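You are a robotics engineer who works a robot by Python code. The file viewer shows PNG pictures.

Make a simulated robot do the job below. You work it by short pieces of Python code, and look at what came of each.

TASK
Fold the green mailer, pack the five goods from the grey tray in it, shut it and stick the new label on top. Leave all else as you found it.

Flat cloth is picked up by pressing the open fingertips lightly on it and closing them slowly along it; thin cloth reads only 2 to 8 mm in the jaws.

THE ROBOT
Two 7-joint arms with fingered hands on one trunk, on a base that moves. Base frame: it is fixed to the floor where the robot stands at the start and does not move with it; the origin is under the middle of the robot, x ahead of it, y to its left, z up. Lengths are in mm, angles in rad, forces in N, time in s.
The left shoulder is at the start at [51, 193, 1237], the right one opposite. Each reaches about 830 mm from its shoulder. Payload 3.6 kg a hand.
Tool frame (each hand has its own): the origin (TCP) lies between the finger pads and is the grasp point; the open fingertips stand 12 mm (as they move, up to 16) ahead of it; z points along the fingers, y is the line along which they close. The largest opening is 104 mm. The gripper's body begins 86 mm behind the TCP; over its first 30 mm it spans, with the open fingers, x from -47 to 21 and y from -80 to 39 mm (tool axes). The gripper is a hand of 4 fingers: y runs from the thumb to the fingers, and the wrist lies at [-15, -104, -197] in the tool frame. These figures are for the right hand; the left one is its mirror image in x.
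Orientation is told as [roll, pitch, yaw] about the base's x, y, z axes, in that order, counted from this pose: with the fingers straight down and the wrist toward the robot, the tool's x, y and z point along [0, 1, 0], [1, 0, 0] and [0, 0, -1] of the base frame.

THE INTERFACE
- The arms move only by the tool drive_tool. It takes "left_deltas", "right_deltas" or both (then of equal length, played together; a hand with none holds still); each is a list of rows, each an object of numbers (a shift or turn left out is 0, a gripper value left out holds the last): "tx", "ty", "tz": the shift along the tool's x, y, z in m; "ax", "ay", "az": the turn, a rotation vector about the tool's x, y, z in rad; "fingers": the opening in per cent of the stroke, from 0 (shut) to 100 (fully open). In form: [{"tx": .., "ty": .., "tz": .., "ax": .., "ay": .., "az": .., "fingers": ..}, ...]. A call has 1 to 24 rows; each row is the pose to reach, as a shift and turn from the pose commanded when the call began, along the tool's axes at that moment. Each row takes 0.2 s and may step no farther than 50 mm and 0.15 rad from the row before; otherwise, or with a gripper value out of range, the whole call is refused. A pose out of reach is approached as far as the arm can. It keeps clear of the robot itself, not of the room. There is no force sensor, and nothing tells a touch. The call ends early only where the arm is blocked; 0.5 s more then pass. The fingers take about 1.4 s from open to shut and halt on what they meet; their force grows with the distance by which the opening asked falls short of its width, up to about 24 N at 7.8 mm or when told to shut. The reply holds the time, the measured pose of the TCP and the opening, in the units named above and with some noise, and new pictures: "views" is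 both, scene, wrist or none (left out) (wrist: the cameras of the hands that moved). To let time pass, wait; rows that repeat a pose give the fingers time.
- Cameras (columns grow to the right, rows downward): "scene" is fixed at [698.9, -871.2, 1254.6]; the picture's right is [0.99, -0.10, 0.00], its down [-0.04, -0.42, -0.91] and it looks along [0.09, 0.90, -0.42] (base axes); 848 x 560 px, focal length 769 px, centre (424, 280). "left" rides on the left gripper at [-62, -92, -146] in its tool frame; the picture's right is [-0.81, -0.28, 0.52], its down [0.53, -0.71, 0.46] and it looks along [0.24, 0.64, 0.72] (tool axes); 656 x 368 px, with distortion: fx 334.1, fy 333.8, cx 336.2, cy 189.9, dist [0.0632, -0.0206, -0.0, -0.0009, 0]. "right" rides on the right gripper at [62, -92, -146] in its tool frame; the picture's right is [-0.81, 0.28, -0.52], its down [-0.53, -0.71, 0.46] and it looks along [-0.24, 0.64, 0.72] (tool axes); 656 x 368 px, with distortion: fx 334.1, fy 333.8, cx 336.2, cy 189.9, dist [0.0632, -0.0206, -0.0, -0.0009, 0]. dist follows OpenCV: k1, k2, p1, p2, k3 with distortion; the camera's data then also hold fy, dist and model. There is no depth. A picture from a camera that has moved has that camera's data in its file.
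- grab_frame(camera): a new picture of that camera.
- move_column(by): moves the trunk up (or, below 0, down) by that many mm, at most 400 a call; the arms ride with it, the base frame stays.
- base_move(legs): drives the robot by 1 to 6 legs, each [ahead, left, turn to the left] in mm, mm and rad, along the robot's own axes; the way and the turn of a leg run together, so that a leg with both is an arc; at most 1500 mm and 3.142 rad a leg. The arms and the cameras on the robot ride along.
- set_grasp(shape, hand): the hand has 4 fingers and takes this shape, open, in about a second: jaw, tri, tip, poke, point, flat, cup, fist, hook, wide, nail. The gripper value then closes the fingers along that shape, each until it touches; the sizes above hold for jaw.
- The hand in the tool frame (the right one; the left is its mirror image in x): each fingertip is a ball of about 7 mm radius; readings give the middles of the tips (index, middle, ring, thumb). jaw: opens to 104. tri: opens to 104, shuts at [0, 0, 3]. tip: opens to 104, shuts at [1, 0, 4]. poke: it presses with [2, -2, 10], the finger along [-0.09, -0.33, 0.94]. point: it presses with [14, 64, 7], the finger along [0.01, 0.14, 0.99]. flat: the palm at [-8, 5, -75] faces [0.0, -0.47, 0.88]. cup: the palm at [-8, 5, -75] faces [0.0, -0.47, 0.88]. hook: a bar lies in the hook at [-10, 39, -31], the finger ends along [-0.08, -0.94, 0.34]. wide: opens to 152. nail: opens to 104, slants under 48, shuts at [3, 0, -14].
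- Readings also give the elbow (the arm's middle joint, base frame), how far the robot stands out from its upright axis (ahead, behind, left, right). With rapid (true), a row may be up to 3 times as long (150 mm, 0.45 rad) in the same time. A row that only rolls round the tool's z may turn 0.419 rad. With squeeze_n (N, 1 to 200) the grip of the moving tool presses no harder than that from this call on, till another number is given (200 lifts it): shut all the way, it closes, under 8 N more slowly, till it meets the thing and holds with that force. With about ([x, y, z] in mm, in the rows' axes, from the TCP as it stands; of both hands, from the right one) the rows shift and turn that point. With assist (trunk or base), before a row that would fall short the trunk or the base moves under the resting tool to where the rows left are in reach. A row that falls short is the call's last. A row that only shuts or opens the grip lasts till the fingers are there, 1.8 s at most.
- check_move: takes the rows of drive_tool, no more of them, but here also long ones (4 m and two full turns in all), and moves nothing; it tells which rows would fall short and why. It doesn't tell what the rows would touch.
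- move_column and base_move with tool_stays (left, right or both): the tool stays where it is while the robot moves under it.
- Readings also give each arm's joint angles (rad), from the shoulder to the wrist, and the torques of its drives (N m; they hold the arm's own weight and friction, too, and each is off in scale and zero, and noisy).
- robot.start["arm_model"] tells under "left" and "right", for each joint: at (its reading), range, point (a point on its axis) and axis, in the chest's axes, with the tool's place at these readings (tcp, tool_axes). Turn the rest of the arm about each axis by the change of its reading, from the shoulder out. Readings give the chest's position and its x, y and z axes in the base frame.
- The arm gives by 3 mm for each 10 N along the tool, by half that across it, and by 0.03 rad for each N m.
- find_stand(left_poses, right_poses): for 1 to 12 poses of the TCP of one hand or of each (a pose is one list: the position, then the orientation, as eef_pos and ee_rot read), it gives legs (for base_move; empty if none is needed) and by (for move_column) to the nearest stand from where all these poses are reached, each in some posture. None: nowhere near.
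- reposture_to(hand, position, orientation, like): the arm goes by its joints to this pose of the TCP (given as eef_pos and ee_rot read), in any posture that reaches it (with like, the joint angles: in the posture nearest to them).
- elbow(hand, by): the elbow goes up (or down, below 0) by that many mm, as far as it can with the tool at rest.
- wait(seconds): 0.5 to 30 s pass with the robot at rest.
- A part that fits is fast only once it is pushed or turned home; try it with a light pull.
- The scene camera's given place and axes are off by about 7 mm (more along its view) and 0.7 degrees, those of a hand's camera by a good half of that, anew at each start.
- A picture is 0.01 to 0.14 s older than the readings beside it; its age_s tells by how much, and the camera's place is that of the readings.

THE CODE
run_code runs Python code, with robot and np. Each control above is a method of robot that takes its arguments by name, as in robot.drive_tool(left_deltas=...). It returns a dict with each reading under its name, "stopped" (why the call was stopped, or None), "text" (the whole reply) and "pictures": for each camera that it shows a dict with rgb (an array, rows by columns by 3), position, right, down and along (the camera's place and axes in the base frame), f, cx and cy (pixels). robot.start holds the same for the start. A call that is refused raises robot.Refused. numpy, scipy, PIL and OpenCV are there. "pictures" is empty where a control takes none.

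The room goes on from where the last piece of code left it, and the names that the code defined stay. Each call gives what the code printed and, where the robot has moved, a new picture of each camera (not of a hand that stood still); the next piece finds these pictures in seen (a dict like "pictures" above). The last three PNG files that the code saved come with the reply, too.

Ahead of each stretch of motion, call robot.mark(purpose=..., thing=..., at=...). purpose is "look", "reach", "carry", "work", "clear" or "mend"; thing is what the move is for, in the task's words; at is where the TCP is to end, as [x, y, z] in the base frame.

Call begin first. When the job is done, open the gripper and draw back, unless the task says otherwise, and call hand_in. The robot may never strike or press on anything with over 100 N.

Request:
begin()

```text
The code runs in /workdir/runs/start0.
time: 0.0
left_eef_pos: [359.0, 262.0, 937.5]
left_ee_rot: [0.001, 0.001, -0.001]
left_finger_gap: 104.1
left_shape: jaw
left_fingertips: [[-5.7, 57.8, 3.0], [11.1, 58.8, 3.2], [27.3, 60.8, 0.2], [0.2, -59.2, 2.1]]
left_joint angles: [0.204, 0.422, 0.227, 2.51, 0.459, -1.698, 0.213]
left_joint torques: [4.16, 4.21, 2.45, 3.13, -0.11, 0.59, 0.05]
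left_elbow: [31.7, 328.1, 956.3]
right_eef_pos: [418.5, -38.0, 965.2]
right_ee_rot: [0.0, 0.0, 0.0]
right_finger_gap: 103.4
right_shape: jaw
right_fingertips: [[5.5, 58.9, 3.2], [-11.8, 59.7, 4.1], [-28.3, 58.8, -0.1], [0.1, -58.6, 2.0]]
right_joint angles: [0.749, 0.115, -0.632, 2.271, -0.073, -1.984, 0.609]
right_joint torques: [8.14, -2.76, 2.35, 7.79, -0.38, 0.79, -0.06]
right_elbow: [188.3, -213.6, 957.1]
trunk travel left (down, up): [-465.0, 72.0]
robot x, y, heading: [4.9, -2.6, -0.001]
stands out: [495.0, 260.0, 394.0, 284.0]
chest position: [32.6, 0.2, 1244.4]
chest axes: [[0.932, 0.0, -0.3624], [0.0, 1.0, 0.0], [0.3624, 0.0, 0.932]]
at 0 s; pictures: scene, right, left
```

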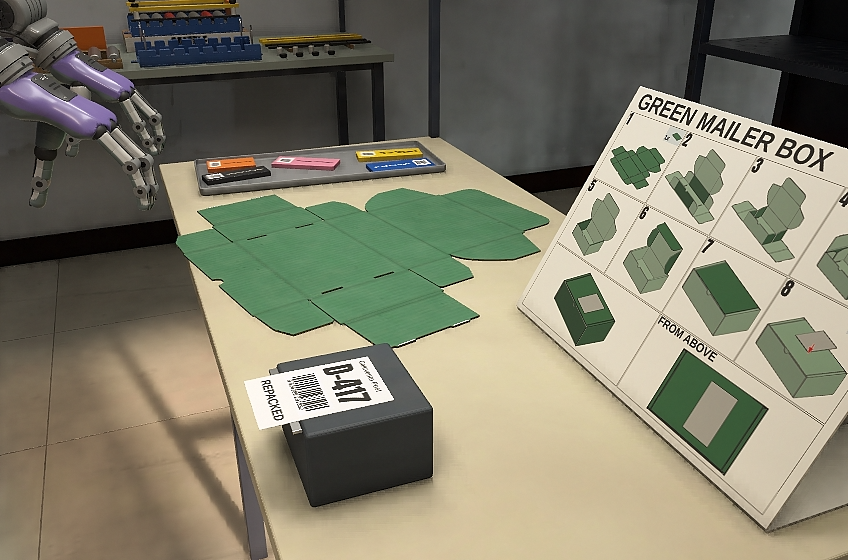

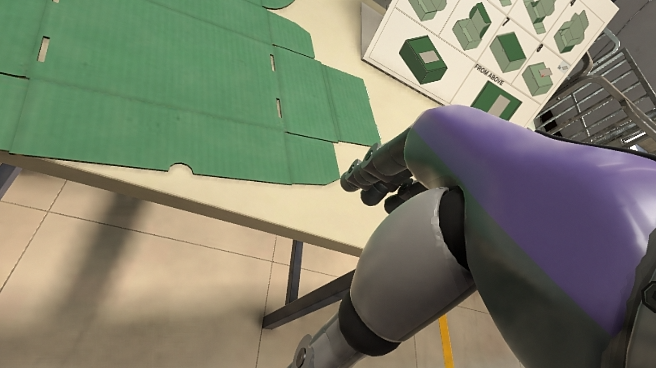

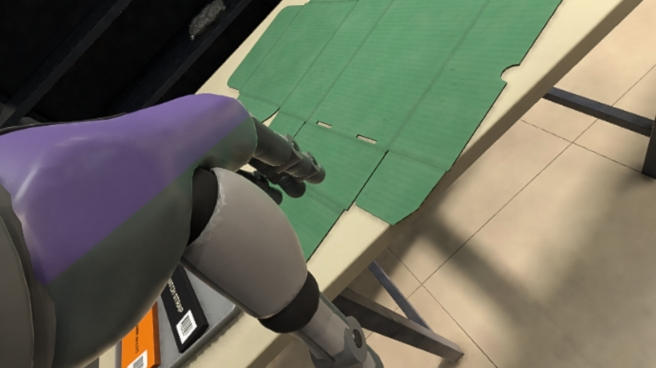

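```python
import numpy as np, cv2, json
from PIL import Image
s=robot.start
print(s.keys())
for k,v in s['pictures'].items():
    print(k,{a:(b if a!='rgb' else b.shape) for a,b in v.items()})
print(s['arm_model'])
def crop(img,box,sc,name):
    x0,y0,x1,y1=box
    im=Image.fromarray(img[y0:y1,x0:x1]).resize((int((x1-x0)*sc),int((y1-y0)*sc)),Image.BICUBIC)
    im.save(name)
P=s['pictures']
crop(P['scene']['rgb'],(500,70,848,500),2.6,'a.png')
crop(P['scene']['rgb'],(160,130,580,360),3.4,'b.png')
crop(P['right']['rgb'],(340,0,656,140),4,'c.png')
```

```text
dict_keys(['stopped', 'text', 'time', 'left_eef_pos', 'left_ee_rot', 'left_finger_gap', 'left_shape', 'left_fingertips', 'left_joint angles', 'left_joint torques', 'left_elbow', 'right_eef_pos', 'right_ee_rot', 'right_finger_gap', 'right_shape', 'right_fingertips', 'right_joint angles', 'right_joint torques', 'right_elbow', 'trunk travel left (down, up)', 'robot x, y, heading', 'stands out', 'chest position', 'chest axes', 'pictures', 'arm_model'])
scene {'position': array([ 698.9, -871.2, 1254.6]), 'right': array([ 0.9949, -0.1006,  0.    ]), 'down': array([-0.0424, -0.4196, -0.9067]), 'along': array([ 0.0912,  0.9021, -0.4217]), 'f': 769.3, 'cx': 424.0, 'cy': 280.0, 'age_s': 0.123, 'rgb': (560, 848, 3)}
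right {'position': array([ 326.8,   26. , 1112.5]), 'right': array([ 0.275 , -0.8109,  0.5166]), 'down': array([-0.714 , -0.5321, -0.4552]), 'along': array([ 0.644 , -0.2437, -0.7253]), 'f': 334.1, 'cx': 336.2, 'cy': 189.9, 'fy': 333.8, 'dist': array([ 0.0632, -0.0206, -0.    , -0.0009,  0.    ]), 'model': 'radial', 'age_s': 0.141, 'rgb': (368, 656, 3)}
left {'position': array([ 266.5,  200.8, 1082.8]), 'right': array([-0.2749, -0.81  , -0.5181]), 'down': array([-0.7135,  0.5331, -0.4548]), 'along': array([ 0.6445,  0.2447, -0.7244]), 'f': 334.1, 'cx': 336.2, 'cy': 189.9, 'fy': 333.8, 'dist': array([ 0.0632, -0.0206, -0.    , -0.0009,  0.    ]), 'model': 'radial', 'age_s': 0.123, 'rgb': (368, 656, 3)}
{'left': {'at': [0.20455, 0.42289, 0.22689, 2.50996, 0.45832, -1.69786, 0.21345], 'range': [[-1.15192, 2.96706], [-0.40143, 2.56563], [-2.56563, 2.56563], [0.03491, 2.51327], [-2.86234, 2.86234], [-2.00713, 2.00713], [-3.00197, 3.00197]], 'point': [[20.0, 124.6, 0.0], [20.0, 192.6, 0.0], [37.3, 231.0, -83.6], [105.0, 326.6, -270.2], [167.4, 319.2, -196.7], [246.2, 278.0, -22.2], [293.0, 278.0, -51.2]], 'axis': [[0.0, -1.0, 0.0], [0.9792, 0.0, 0.2031], [-0.1852, -0.4104, 0.8929], [0.3015, -0.8885, -0.3459], [-0.4028, 0.2102, -0.8909], [-0.112, -0.9773, -0.1799], [-0.85, 0.0004, 0.5267]], 'slides': [False, False, False, False, False, False, False], 'tcp': [415.0, 262.9, -168.3], 'tool_axes': [[0.0004, 1.0, -0.0002], [0.9322, -0.0003, 0.3619], [0.3619, -0.0003, -0.9322]]}, 'right': {'at': [0.74805, 0.11537, -0.63181, 2.26998, -0.0733, -1.98496, 0.60825], 'range': [[-1.15192, 2.96706], [-0.40143, 2.56563], [-2.56563, 2.56563], [0.03491, 2.51327], [-2.86234, 2.86234], [-2.00713, 2.00713], [-3.00197, 3.00197]], 'point': [[20.0, -124.6, 0.0], [20.0, -192.6, 0.0], [83.2, -203.4, -68.2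], [249.4, -211.4, -212.6], [281.4, -154.8, -141.1], [291.8, -52.4, 25.5], [338.6, -52.4, -3.5]], 'axis': [[0.0, -1.0, 0.0], [-0.733, 0.0, -0.6802], [0.6757, -0.1152, -0.7281], [0.3696, -0.8016, 0.4699], [0.0532, 0.5231, 0.8506], [0.3008, -0.8207, 0.4859], [0.8502, 0.0, -0.5264]], 'slides': [False, False, False, False, False, False, False], 'tcp': [460.6, -37.4, -120.5], 'tool_axes': [[0.0, 1.0, 0.0], [0.9321, 0.0, 0.3623], [0.3623, 0.0, -0.9321]]}}
at 0 s; pictures: a.png, b.png, c.png
```

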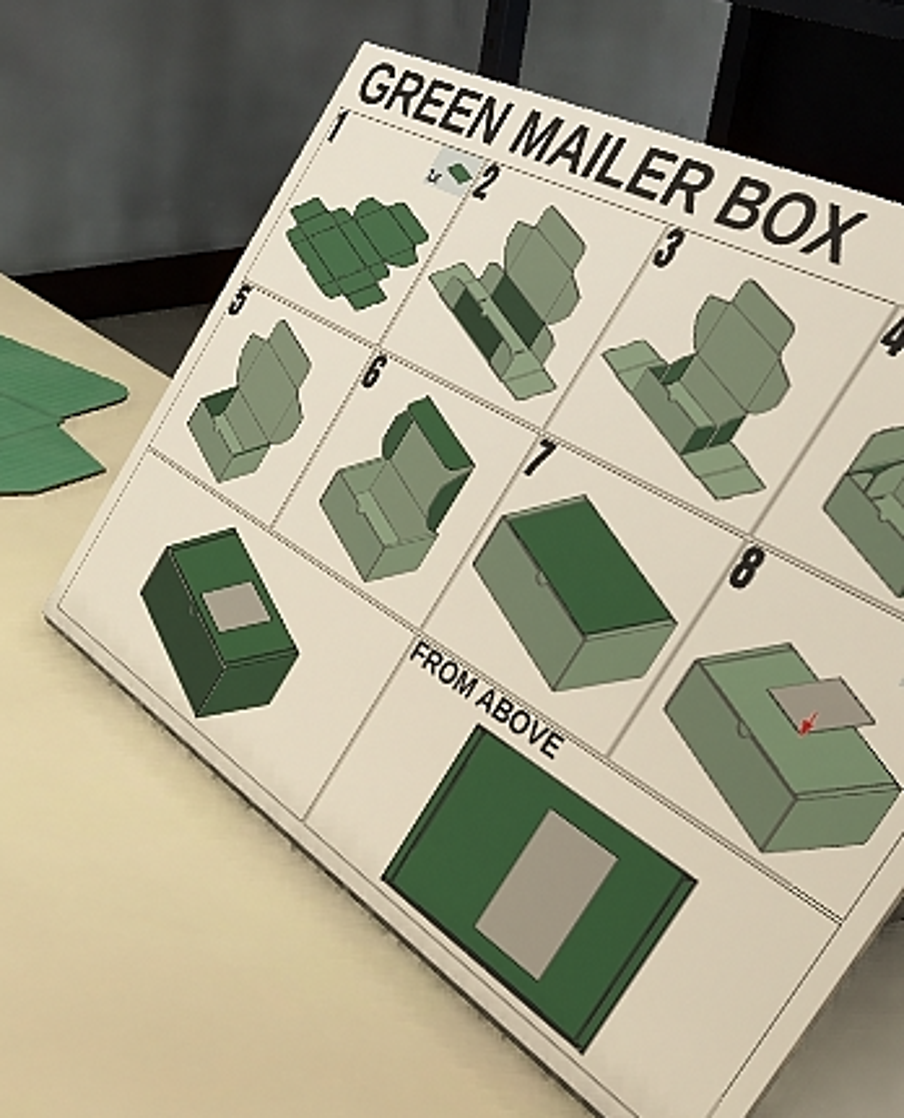

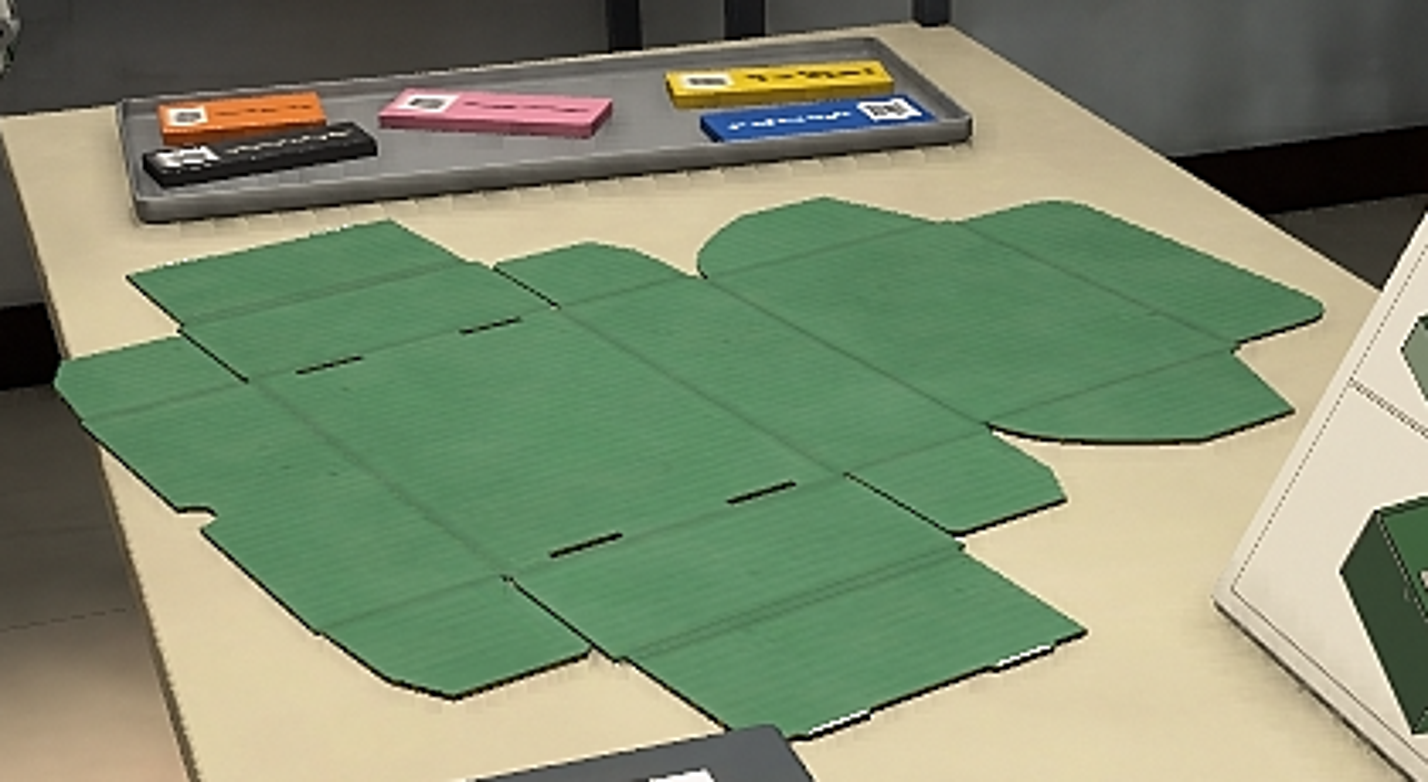

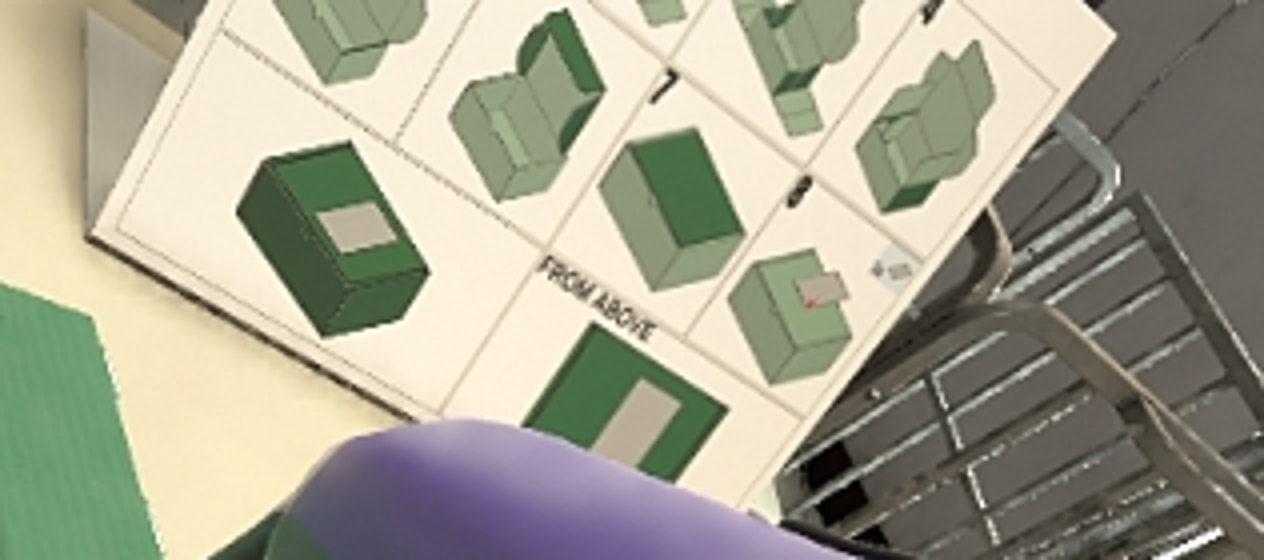

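```python
def avg(cam,n=6):
    ims=[]
    for i in range(n):
        r=robot.grab_frame(camera=cam)
        p=r['pictures'][cam]; ims.append(p['rgb'].astype(np.float32))
    p=dict(p); p['rgb']=np.clip(np.mean(ims,0),0,255).astype(np.uint8)
    return p
def ray(c,u,v):
    if 'dist' in c:
        K=np.array([[c['f'],0,c['cx']],[0,c['fy'],c['cy']],[0,0,1]])
        x,y=cv2.undistortPoints(np.array([[[u,v]]],float),K,np.array(c['dist'],float))[0,0]
    else:
        x,y=(u-c['cx'])/c['f'],(v-c['cy'])/c['f']
    d=np.array(c['along'])+x*np.array(c['right'])+y*np.array(c['down'])
    return np.array(c['position'],float),d/np.linalg.norm(d)
def onz(c,u,v,z):
    o,d=ray(c,u,v); return o+d*(z-o[2])/d[2]
def proj(c,X):
    X=np.atleast_2d(np.array(X,float))-np.array(c['position'])
    x=X@np.array(c['right']);y=X@np.array(c['down']);z=X@np.array(c['along'])
    x=x/z;y=y/z
    if 'dist' in c:
        k1,k2,p1,p2,k3=c['dist']; r2=x*x+y*y; f=1+k1*r2+k2*r2*r2+k3*r2**3
        xd=x*f+2*p1*x*y+p2*(r2+2*x*x); yd=y*f+p1*(r2+2*y*y)+2*p2*x*y
        return np.c_[c['cx']+c['f']*xd,c['cy']+c['fy']*yd]
    return np.c_[c['cx']+c['f']*x,c['cy']+c['f']*y]
def tri(obs):
    A=np.zeros((3,3));b=np.zeros(3);R=[]
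    for c,u,v in obs:
        o,d=ray(c,u,v);M=np.eye(3)-np.outer(d,d);A+=M;b+=M@o;R.append((o,M))
    X=np.linalg.solve(A,b)
    return X,[round(float(np.linalg.norm(M@(X-o))),1) for o,M in R]
def gcrop(img,box,sc,name,step=20):
    x0,y0,x1,y1=box
    im=cv2.resize(img[y0:y1,x0:x1],None,fx=sc,fy=sc,interpolation=cv2.INTER_CUBIC).copy()
    for x in range((x0//step+1)*step,x1,step):
        X=int((x-x0+0.5)*sc); cv2.line(im,(X,0),(X,8),(255,0,0),1); cv2.putText(im,str(x),(X-12,20),0,0.4,(255,0,0),1)
    for y in range((y0//step+1)*step,y1,step):
        Y=int((y-y0+0.5)*sc); cv2.line(im,(0,Y),(8,Y),(255,0,0),1); cv2.putText(im,str(y),(10,Y+4),0,0.4,(255,0,0),1)
    Image.fromarray(im).save(name)
S0=avg('scene');R0=avg('right');L0=avg('left')
print(robot.grab_frame(camera='scene')['text'][:300])
gcrop(R0['rgb'],(0,0,420,230),3.4,'a.png')
gcrop(L0['rgb'],(200,0,600,270),3.4,'b.png')
gcrop(S0['rgb'],(160,130,580,360),3.4,'c.png')
```

```text
taken
at 0 s; pictures: a.png, b.png, c.png
```

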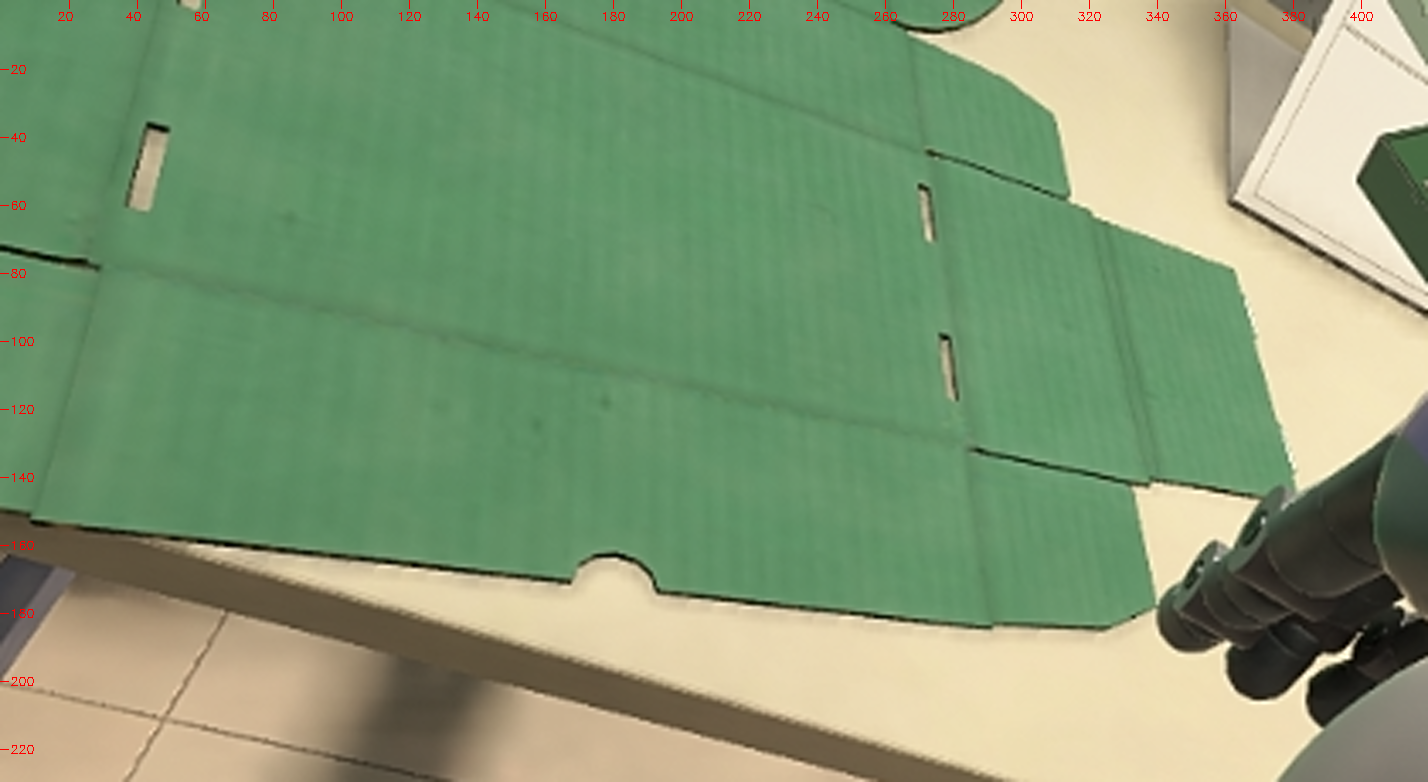

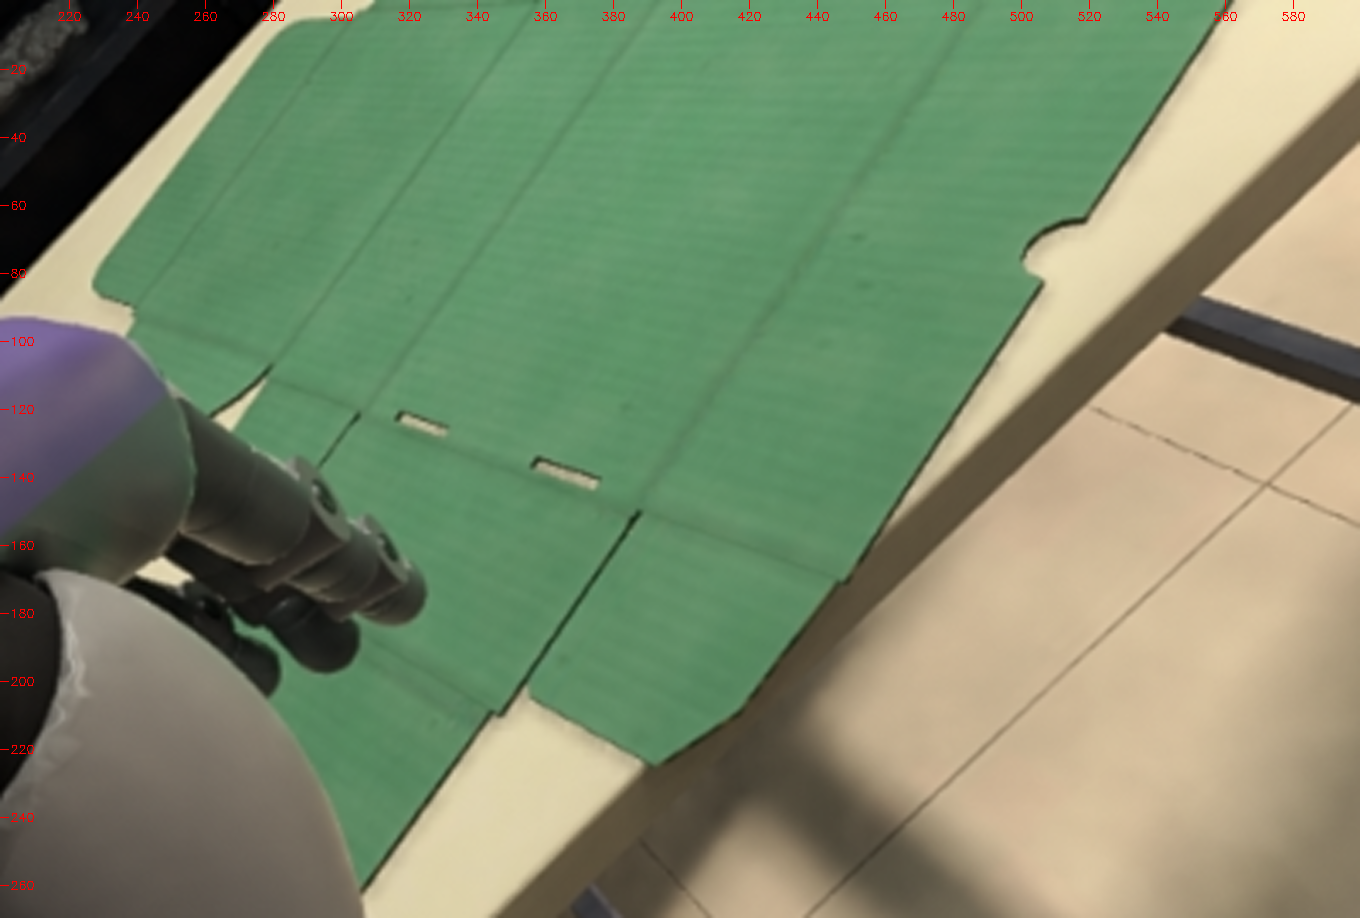

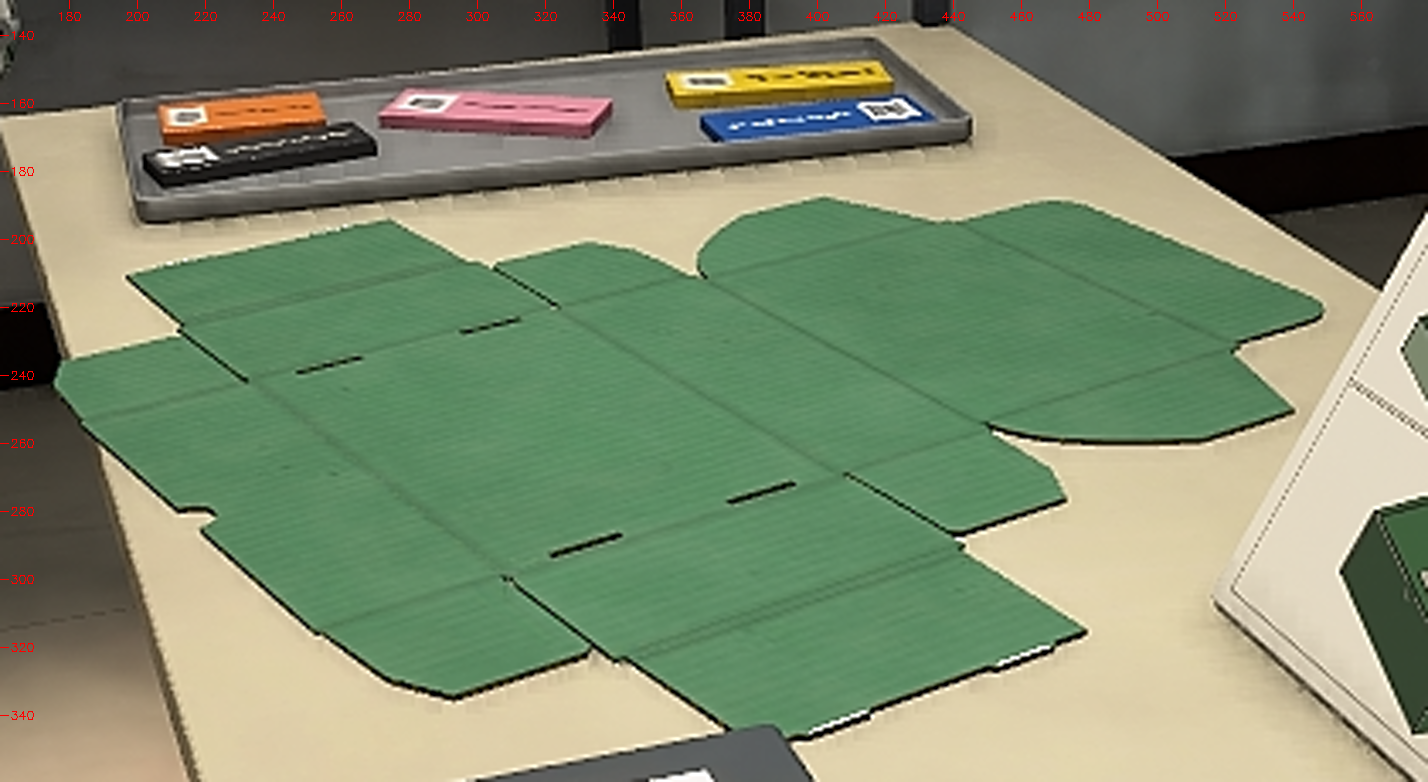

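```python
def cR(X,Y): return (X/3.4-0.5,Y/3.4-0.5)
def cL(X,Y): return (200+X/3.4-0.5,Y/3.4-0.5)
def cS(X,Y): return (160+X/3.4-0.5,130+Y/3.4-0.5)
pts={
'FL':dict(R=(100,267),L=(640,511),S=(248,381)),
'BL':dict(L=(360,412),S=(558,306)),
'FR':dict(R=(970,450),S=(505,577)),
'BR':dict(R=(927,151),S=(845,474)),
'nL':dict(R=(570,580),L=(1043,283),S=(180,508)),
'nR':dict(R=(658,591),L=(1087,217),S=(202,529)),
'fwL':dict(R=(32,520),L=(848,581),S=(82,422)),
'fwR':dict(R=(992,626),S=(316,631)),
'sLF':dict(R=(148,167),L=(566,472),S=(330,364)),
'sLB':dict(L=(423,423),S=(490,325)),
'sRF':dict(R=(948,367),S=(586,544)),
'sRB':dict(R=(927,212),S=(761,492)),
'iRB':dict(R=(1235,270),S=(1086,631)),
'eRB':dict(R=(1070,195),S=(955,533)),
'eRF':dict(R=(1132,487),S=(590,652)),
'lidL':dict(L=(272,366),S=(703,277)),
'oLF':dict(L=(501,714),S=(178,329)),
}
cams={'R':(R0,cR),'L':(L0,cL),'S':(S0,cS)}
for k,v in pts.items():
    X,e=tri([(cams[c][0],*cams[c][1](*p)) for c,p in v.items()])
    print(k,X.round(1),e)
gcrop(S0['rgb'],(0,30,200,230),5,'a.png')
gcrop(S0['rgb'],(220,320,460,520),5,'b.png')
```

```text
FL [515.7 219.6 813.9] [7.9, 2.3, 8.8]
BL [652.  300.6 815.5] [6.6, 6.6]
FR [635.4  17.2 813.3] [7.1, 7.1]
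BR [770.7  96.6 812.7] [7.9, 7.9]
nL [504.6  92.2 812.6] [7.5, 3.1, 7.8]
nR [515.8  72.5 812.5] [7.2, 2.7, 7.5]
fwL [450.9 180.9 814.7] [7.8, 2.5, 7.8]
fwR [569.2 -19.5 814.5] [6.1, 6.1]
sLF [549.8 234.8 813.9] [8.0, 2.2, 9.4]
sLB [620.8 277.6 816.1] [6.4, 6.4]
sRF [665.5  40.2 814. ] [7.6, 7.6]
sRB [735.5  81.  813.6] [7.8, 7.8]
iRB [846.5 -47.3 812.2] [7.0, 7.0]
eRB [809.3  38.3 812.6] [7.0, 7.0]
eRF [668.1 -44.3 813.2] [6.1, 6.1]
lidL [721.7 333.3 815. ] [7.1, 7.1]
oLF [477.3 290.  817.2] [4.6, 4.6]
at 0 s; pictures: a.png, b.png
```

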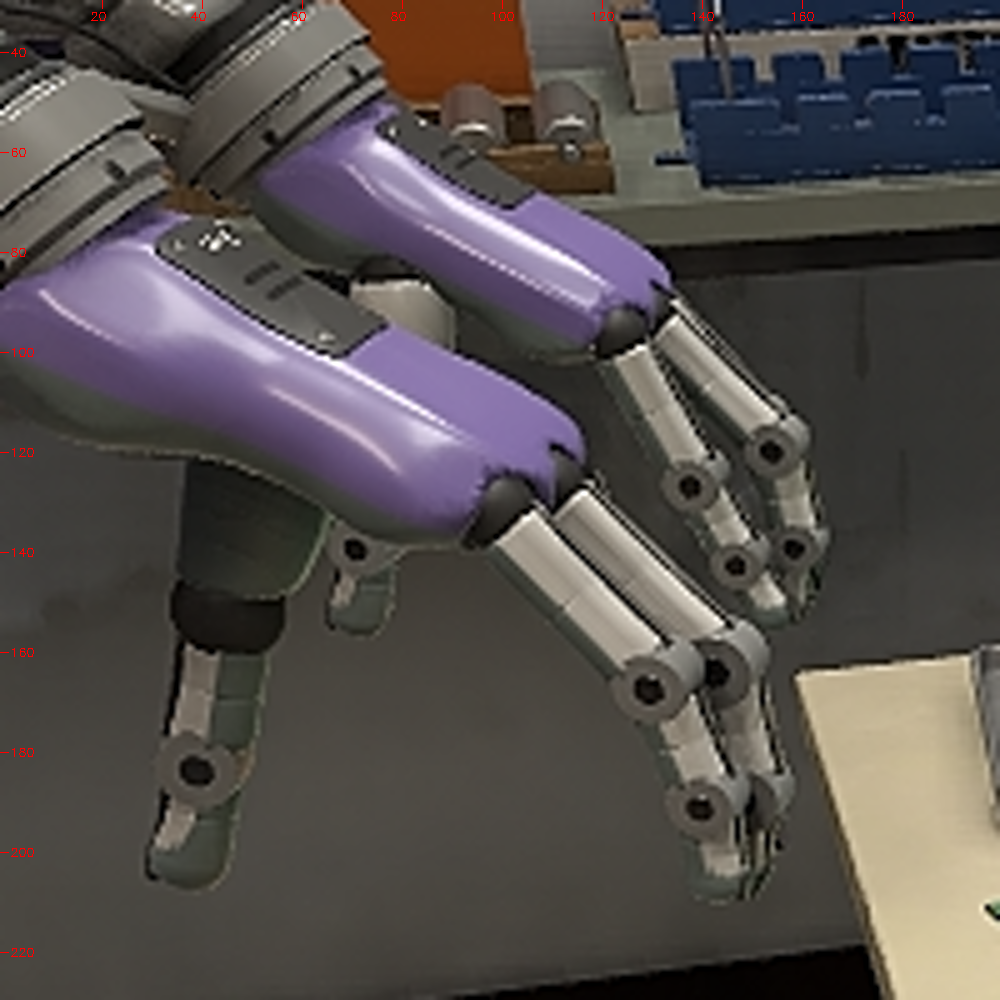

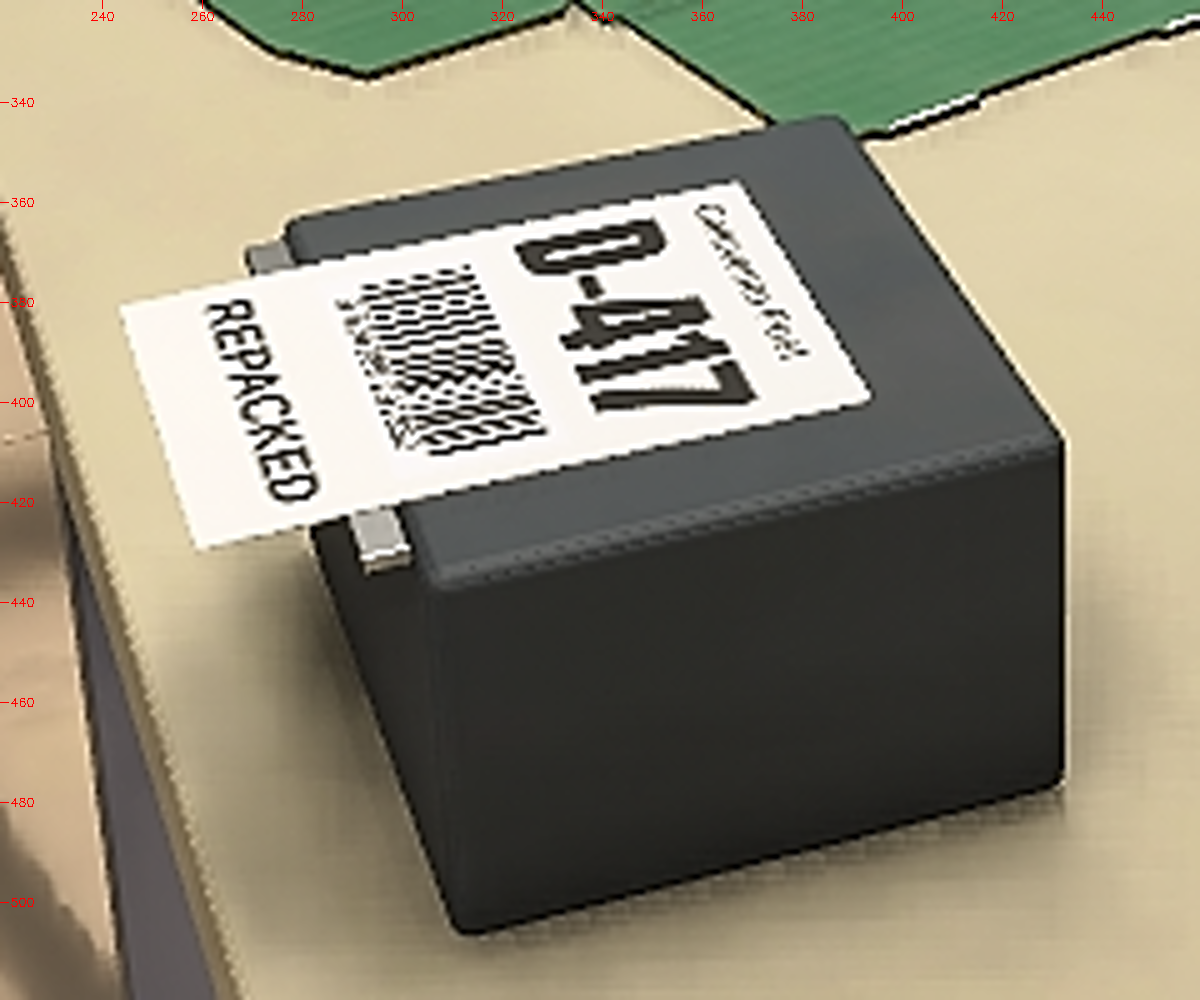

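```python
from scipy.spatial.transform import Rotation as Rot
from scipy.optimize import least_squares
R_ref=np.array([[0,1,0],[1,0,0],[0,0,-1]],float).T
def rpy2R(r): return Rot.from_euler('xyz',r).as_matrix()@R_ref
def R2rpy(R): return Rot.from_matrix(R@R_ref.T).as_euler('xyz')
def tips(st,h):
    R=rpy2R(st[h+'_ee_rot']); return np.array(st[h+'_eef_pos'])+np.array(st[h+'_fingertips'])@R.T
for h in ['left','right']:
    print(h,tips(s,h).round(1),proj(S0,tips(s,h)).round(1))
print(proj(R0,tips(s,'right')).round(1),proj(L0,tips(s,'left')).round(1))
def overlay(c,X,box,sc,name,col=(255,0,0),r=7):
    x0,y0,x1,y1=box
    im=cv2.resize(c['rgb'][y0:y1,x0:x1],None,fx=sc,fy=sc,interpolation=cv2.INTER_CUBIC).copy()
    for P_,(u,v) in zip(X,proj(c,X)):
        z=(P_-c['position'])@c['along']
        cv2.circle(im,(int((u-x0+.5)*sc),int((v-y0+.5)*sc)),max(2,int(r*c['f']/z*sc)),col,1)
    Image.fromarray(im).save(name)
overlay(S0,np.r_[tips(s,'left'),tips(s,'right')],(0,90,200,230),6,'a.png')
overlay(R0,tips(s,'right'),(260,120,460,368),4,'b.png')
overlay(L0,tips(s,'left'),(220,120,420,368),4,'c.png')
```

```text
left [[416.8 256.2 934.4]
 [417.8 273.  934.3]
 [419.8 289.2 937.3]
 [299.8 262.3 935.5]] [[154.8 163.3]
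 [158.  160.2]
 [161.4 155.2]
 [ 73.2 163.8]]
right [[477.4 -32.5 962. ]
 [478.2 -49.8 961.1]
 [477.3 -66.3 965.3]
 [359.9 -37.9 963.2]] [[151.3 210.9]
 [148.7 217. ]
 [143.9 218.6]
 [ 40.  215.2]]
[[353.  177.9]
 [373.  191.6]
 [395.7 202.7]
 [298.2 373.2]] [[321.8 174.3]
 [301.5 187.1]
 [279.3 195.7]
 [377.4 370. ]]
at 0 s; pictures: a.png, b.png, c.png
```

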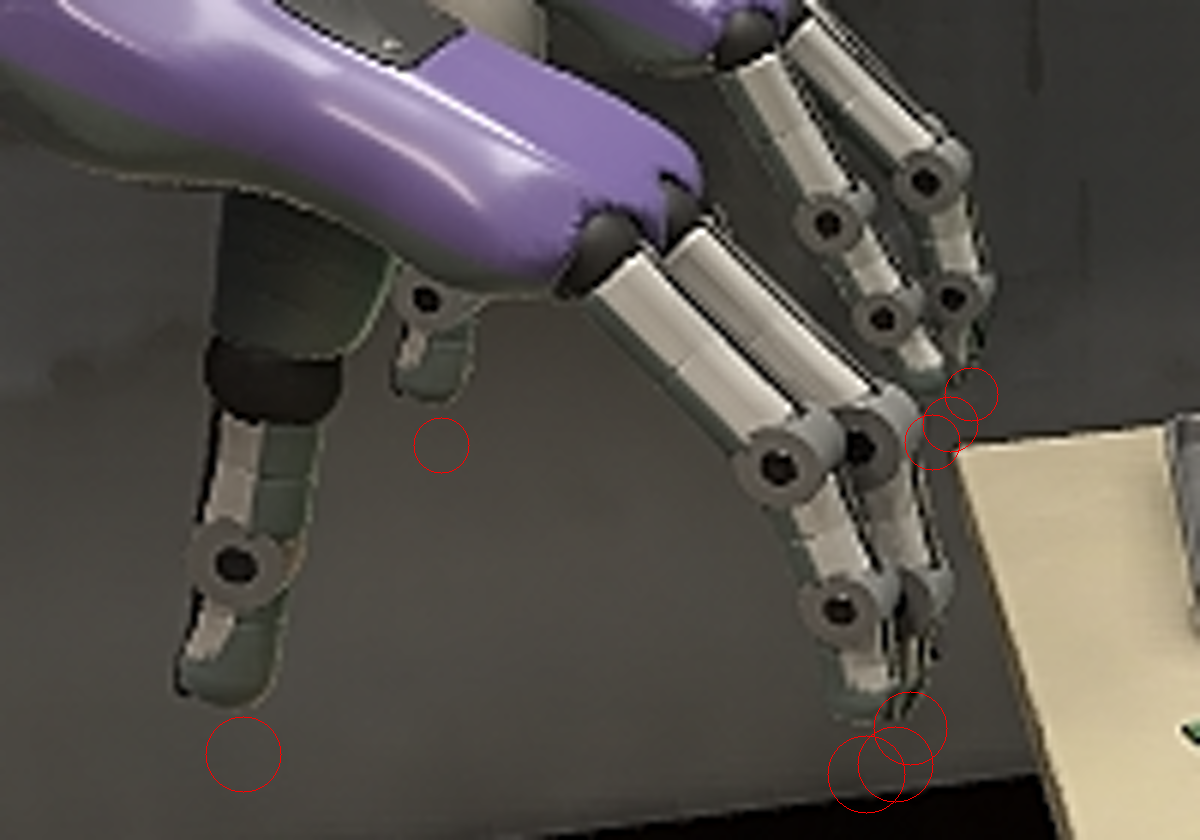

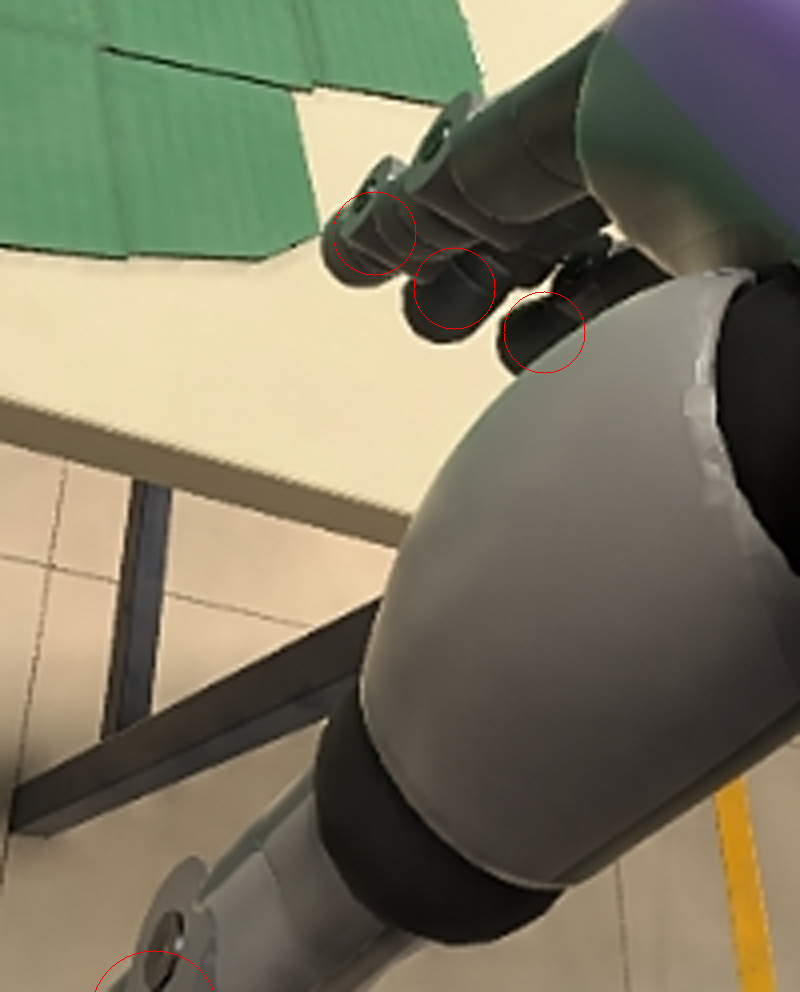

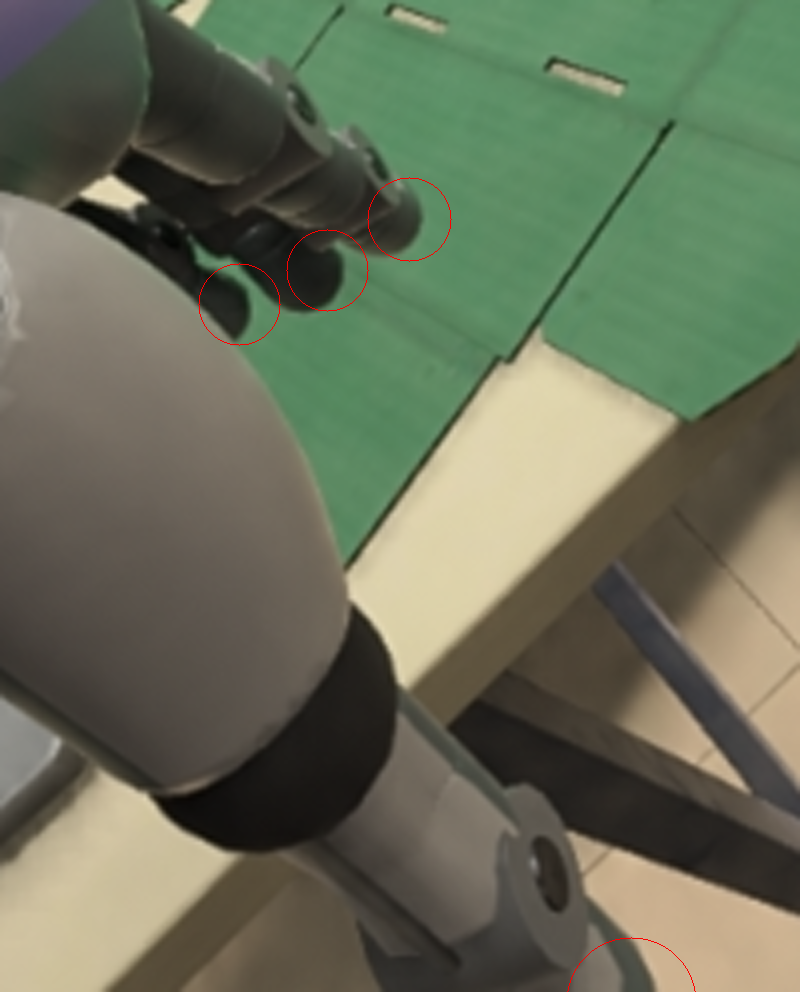

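```python
def corr_fixed(c,p):
    c=dict(c); B=np.array([c['right'],c['down'],c['along']],float).T
    B2=B@Rot.from_rotvec(p[3:]).as_matrix()
    c['position']=np.array(c['position'])+B@p[:3]
    c['right'],c['down'],c['along']=B2.T
    return c
TL,TR=tips(s,'left'),tips(s,'right')
def cc(x0,y0,sc): return lambda X,Y:(x0+X/sc-.5,y0+Y/sc-.5)
a=cc(0,90,6);b=cc(260,120,4);c_=cc(220,120,4)
anch=[('S',TR[3],a(232,668),1.5),('S',TL[3],a(433,375),1.5),('S',TR[2],a(868,685),1.5),('S',TL[0],a(918,367),1.5),
('R',TR[0],b(366,243),2),('R',TR[1],b(447,298),2),('R',TR[2],b(540,342),2),
('L',TL[0],c_(382,213),2),('L',TL[1],c_(302,268),2),('L',TL[2],c_(208,305),2)]
names=list(pts)
X0=np.array([tri([(cams[c][0],*cams[c][1](*p)) for c,p in pts[k].items()])[0][:2] for k in names])
def res(x):
    C={'S':corr_fixed(S0,x[0:6]),'R':corr_fixed(R0,x[6:12]),'L':corr_fixed(L0,x[12:18])}
    z=x[18];X=x[19:].reshape(-1,2);r=[]
    for i,k in enumerate(names):
        for c,p in pts[k].items():
            r+=list((proj(C[c],[*X[i],z])[0]-cams[c][1](*p))/0.6)
    for c,Pt,uv,sg in anch: r+=list((proj(C[c],Pt)[0]-uv)/sg)
    r+=list(x[0:3]/[5,5,8])+list(x[3:6]/0.009)
    for o in (6,12): r+=list(x[o:o+3]/2.5)+list(x[o+3:o+6]/0.005)
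    return np.array(r)
sol=least_squares(res,np.r_[np.zeros(18),812,X0.ravel()],x_scale=np.r_[([1]*3+[.002]*3)*3,np.ones(1+X0.size)])
x=sol.x;print(x[:18].reshape(3,6).round(4),x[18],sol.cost)
cov=np.linalg.inv(sol.jac.T@sol.jac);print('sd z',cov[18,18]**.5)
CORR={'scene':x[0:6],'right':x[6:12],'left':x[12:18]}
for k,X in zip(names,x[19:].reshape(-1,2)): print(k,X.round(1))
PT={k:X for k,X in zip(names,x[19:].reshape(-1,2))}
ZB=x[18]
Sc,Rc,Lc=corr_fixed(S0,CORR['scene']),corr_fixed(R0,CORR['right']),corr_fixed(L0,CORR['left'])
def topview(c,z,xr,yr,sc=1.5,O=np.zeros(2),th=0,grid=50):
    # image: up = +x, left = +y
    xs=np.arange(xr[1],xr[0],-1/sc);ys=np.arange(yr[1],yr[0],-1/sc)
    Y,X=np.meshgrid(ys,xs)
    ct,st_=np.cos(th),np.sin(th)
    W=np.c_[O[0]+ct*X.ravel()-st_*Y.ravel(),O[1]+st_*X.ravel()+ct*Y.ravel(),np.full(X.size,z)]
    uv=proj(c,W).astype(np.float32)
    dd=W-c['position']; bad=(dd@c['along'])<0.45*np.linalg.norm(dd,axis=1); uv[bad]=-10
    im=cv2.remap(c['rgb'],uv[:,0].reshape(X.shape),uv[:,1].reshape(X.shape),cv2.INTER_CUBIC)
    if grid:
      for gx in range(int(np.ceil(xr[0]/grid))*grid,int(xr[1]),grid):
        r=int((xr[1]-gx)*sc); cv2.putText(im,str(gx),(2,r+4),0,.4,(255,0,0),1)
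        for gy in range(int(np.ceil(yr[0]/grid))*grid,int(yr[1]),grid):
            q=int((yr[1]-gy)*sc); cv2.drawMarker(im,(q,r),(255,0,0),0,5,1); cv2.putText(im,str(gy),(q-12,12),0,.4,(255,0,0),1)
    return im
Image.fromarray(topview(Sc,ZB,(350,1200),(-450,750),1.2)).save('a.png')
```

```text
[[ 9.8390e-01  7.3857e+00 -2.4557e+00 -1.0200e-02  3.0000e-04  1.5000e-03]
 [ 1.3762e+00 -2.3516e+00  3.9453e+00 -3.1000e-03 -6.0000e-04  5.1000e-03]
 [ 3.5759e+00  6.1930e-01 -9.6600e-02  1.7000e-03  3.1000e-03 -2.8000e-03]] 802.1310042838815 12.649817057025142
sd z 1.2276467797387078
FL [520.6 217.6]
BL [655.5 296.6]
FR [640.   12.9]
BR [775.2  92.4]
nL [508.9  87.4]
nR [520.2  67.2]
fwL [455.  178.7]
fwR [573.9 -24.1]
sLF [555. 233.]
sLB [624.6 273.5]
sRF [670.4  36.3]
sRB [740.3  77.2]
iRB [850.7 -52.7]
eRB [813.7  33.6]
eRF [672.7 -49.5]
lidL [725.2 329.3]
oLF [480.2 287.4]
at 0 s; pictures: a.png
```

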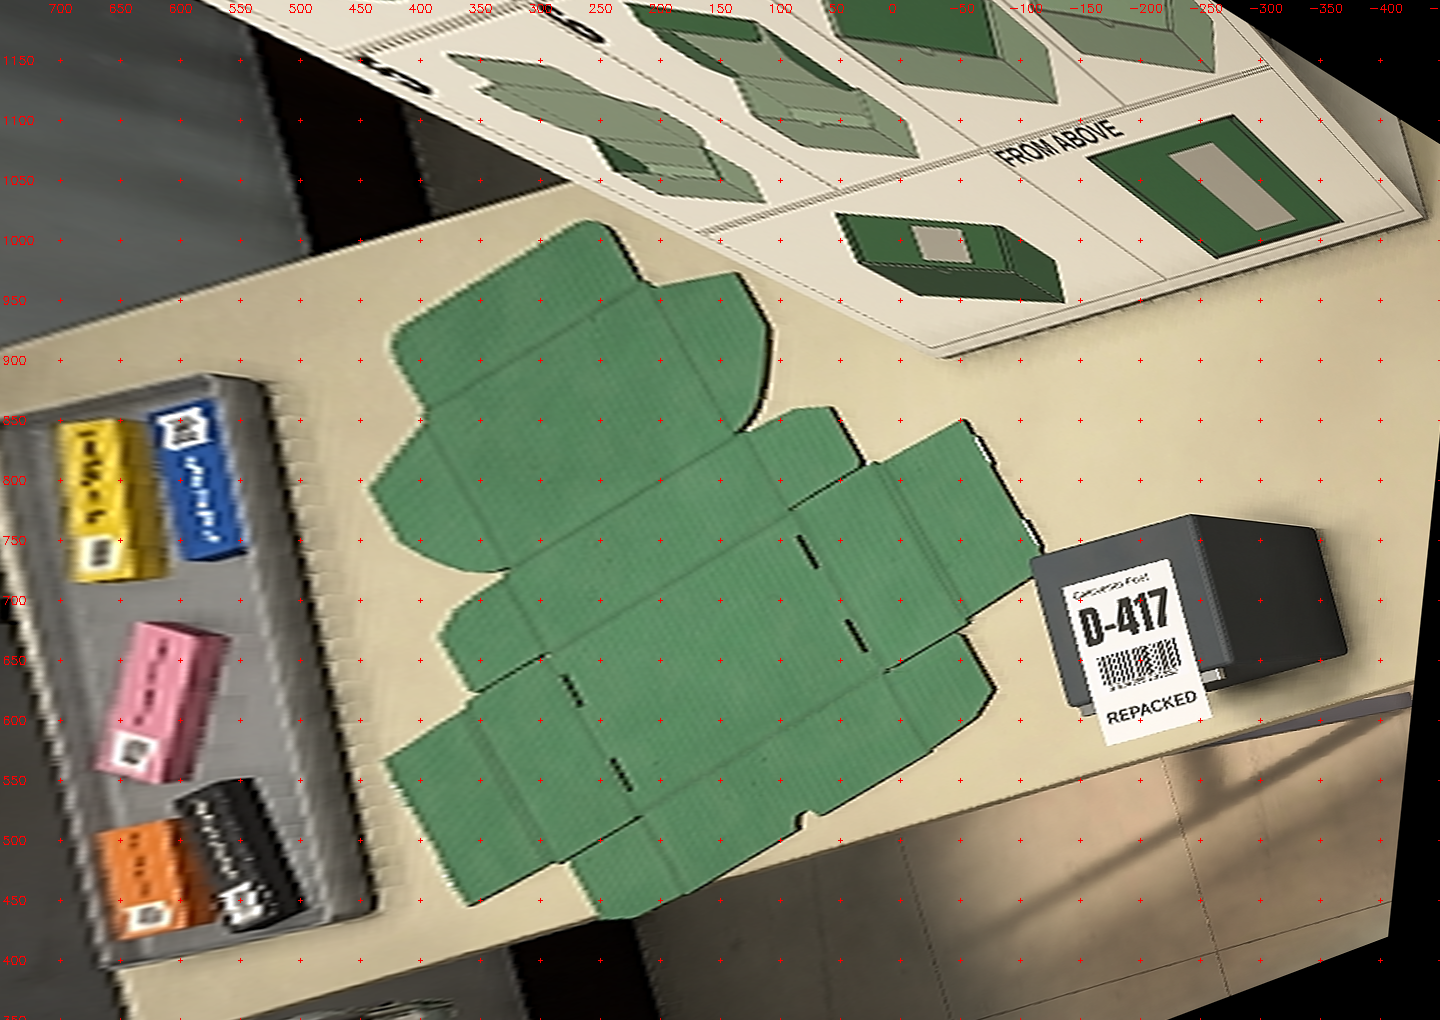

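```python
O=np.mean([PT[k] for k in ['FL','BL','FR','BR']],0); TH=np.radians(30.3)
print(O)
Image.fromarray(topview(Sc,ZB,(-200,420),(-320,320),1.8,O,TH,20*0+50)).save('a.png')
Image.fromarray(topview(Rc,ZB,(-180,200),(-300,200),2.4,O,TH,50)).save('b.png')
Image.fromarray(topview(Lc,ZB,(-180,420),(-150,320),1.9,O,TH,50)).save('c.png')
```

```text
[647.84543365 154.8544463 ]
at 0 s; pictures: a.png, b.png, c.png
```

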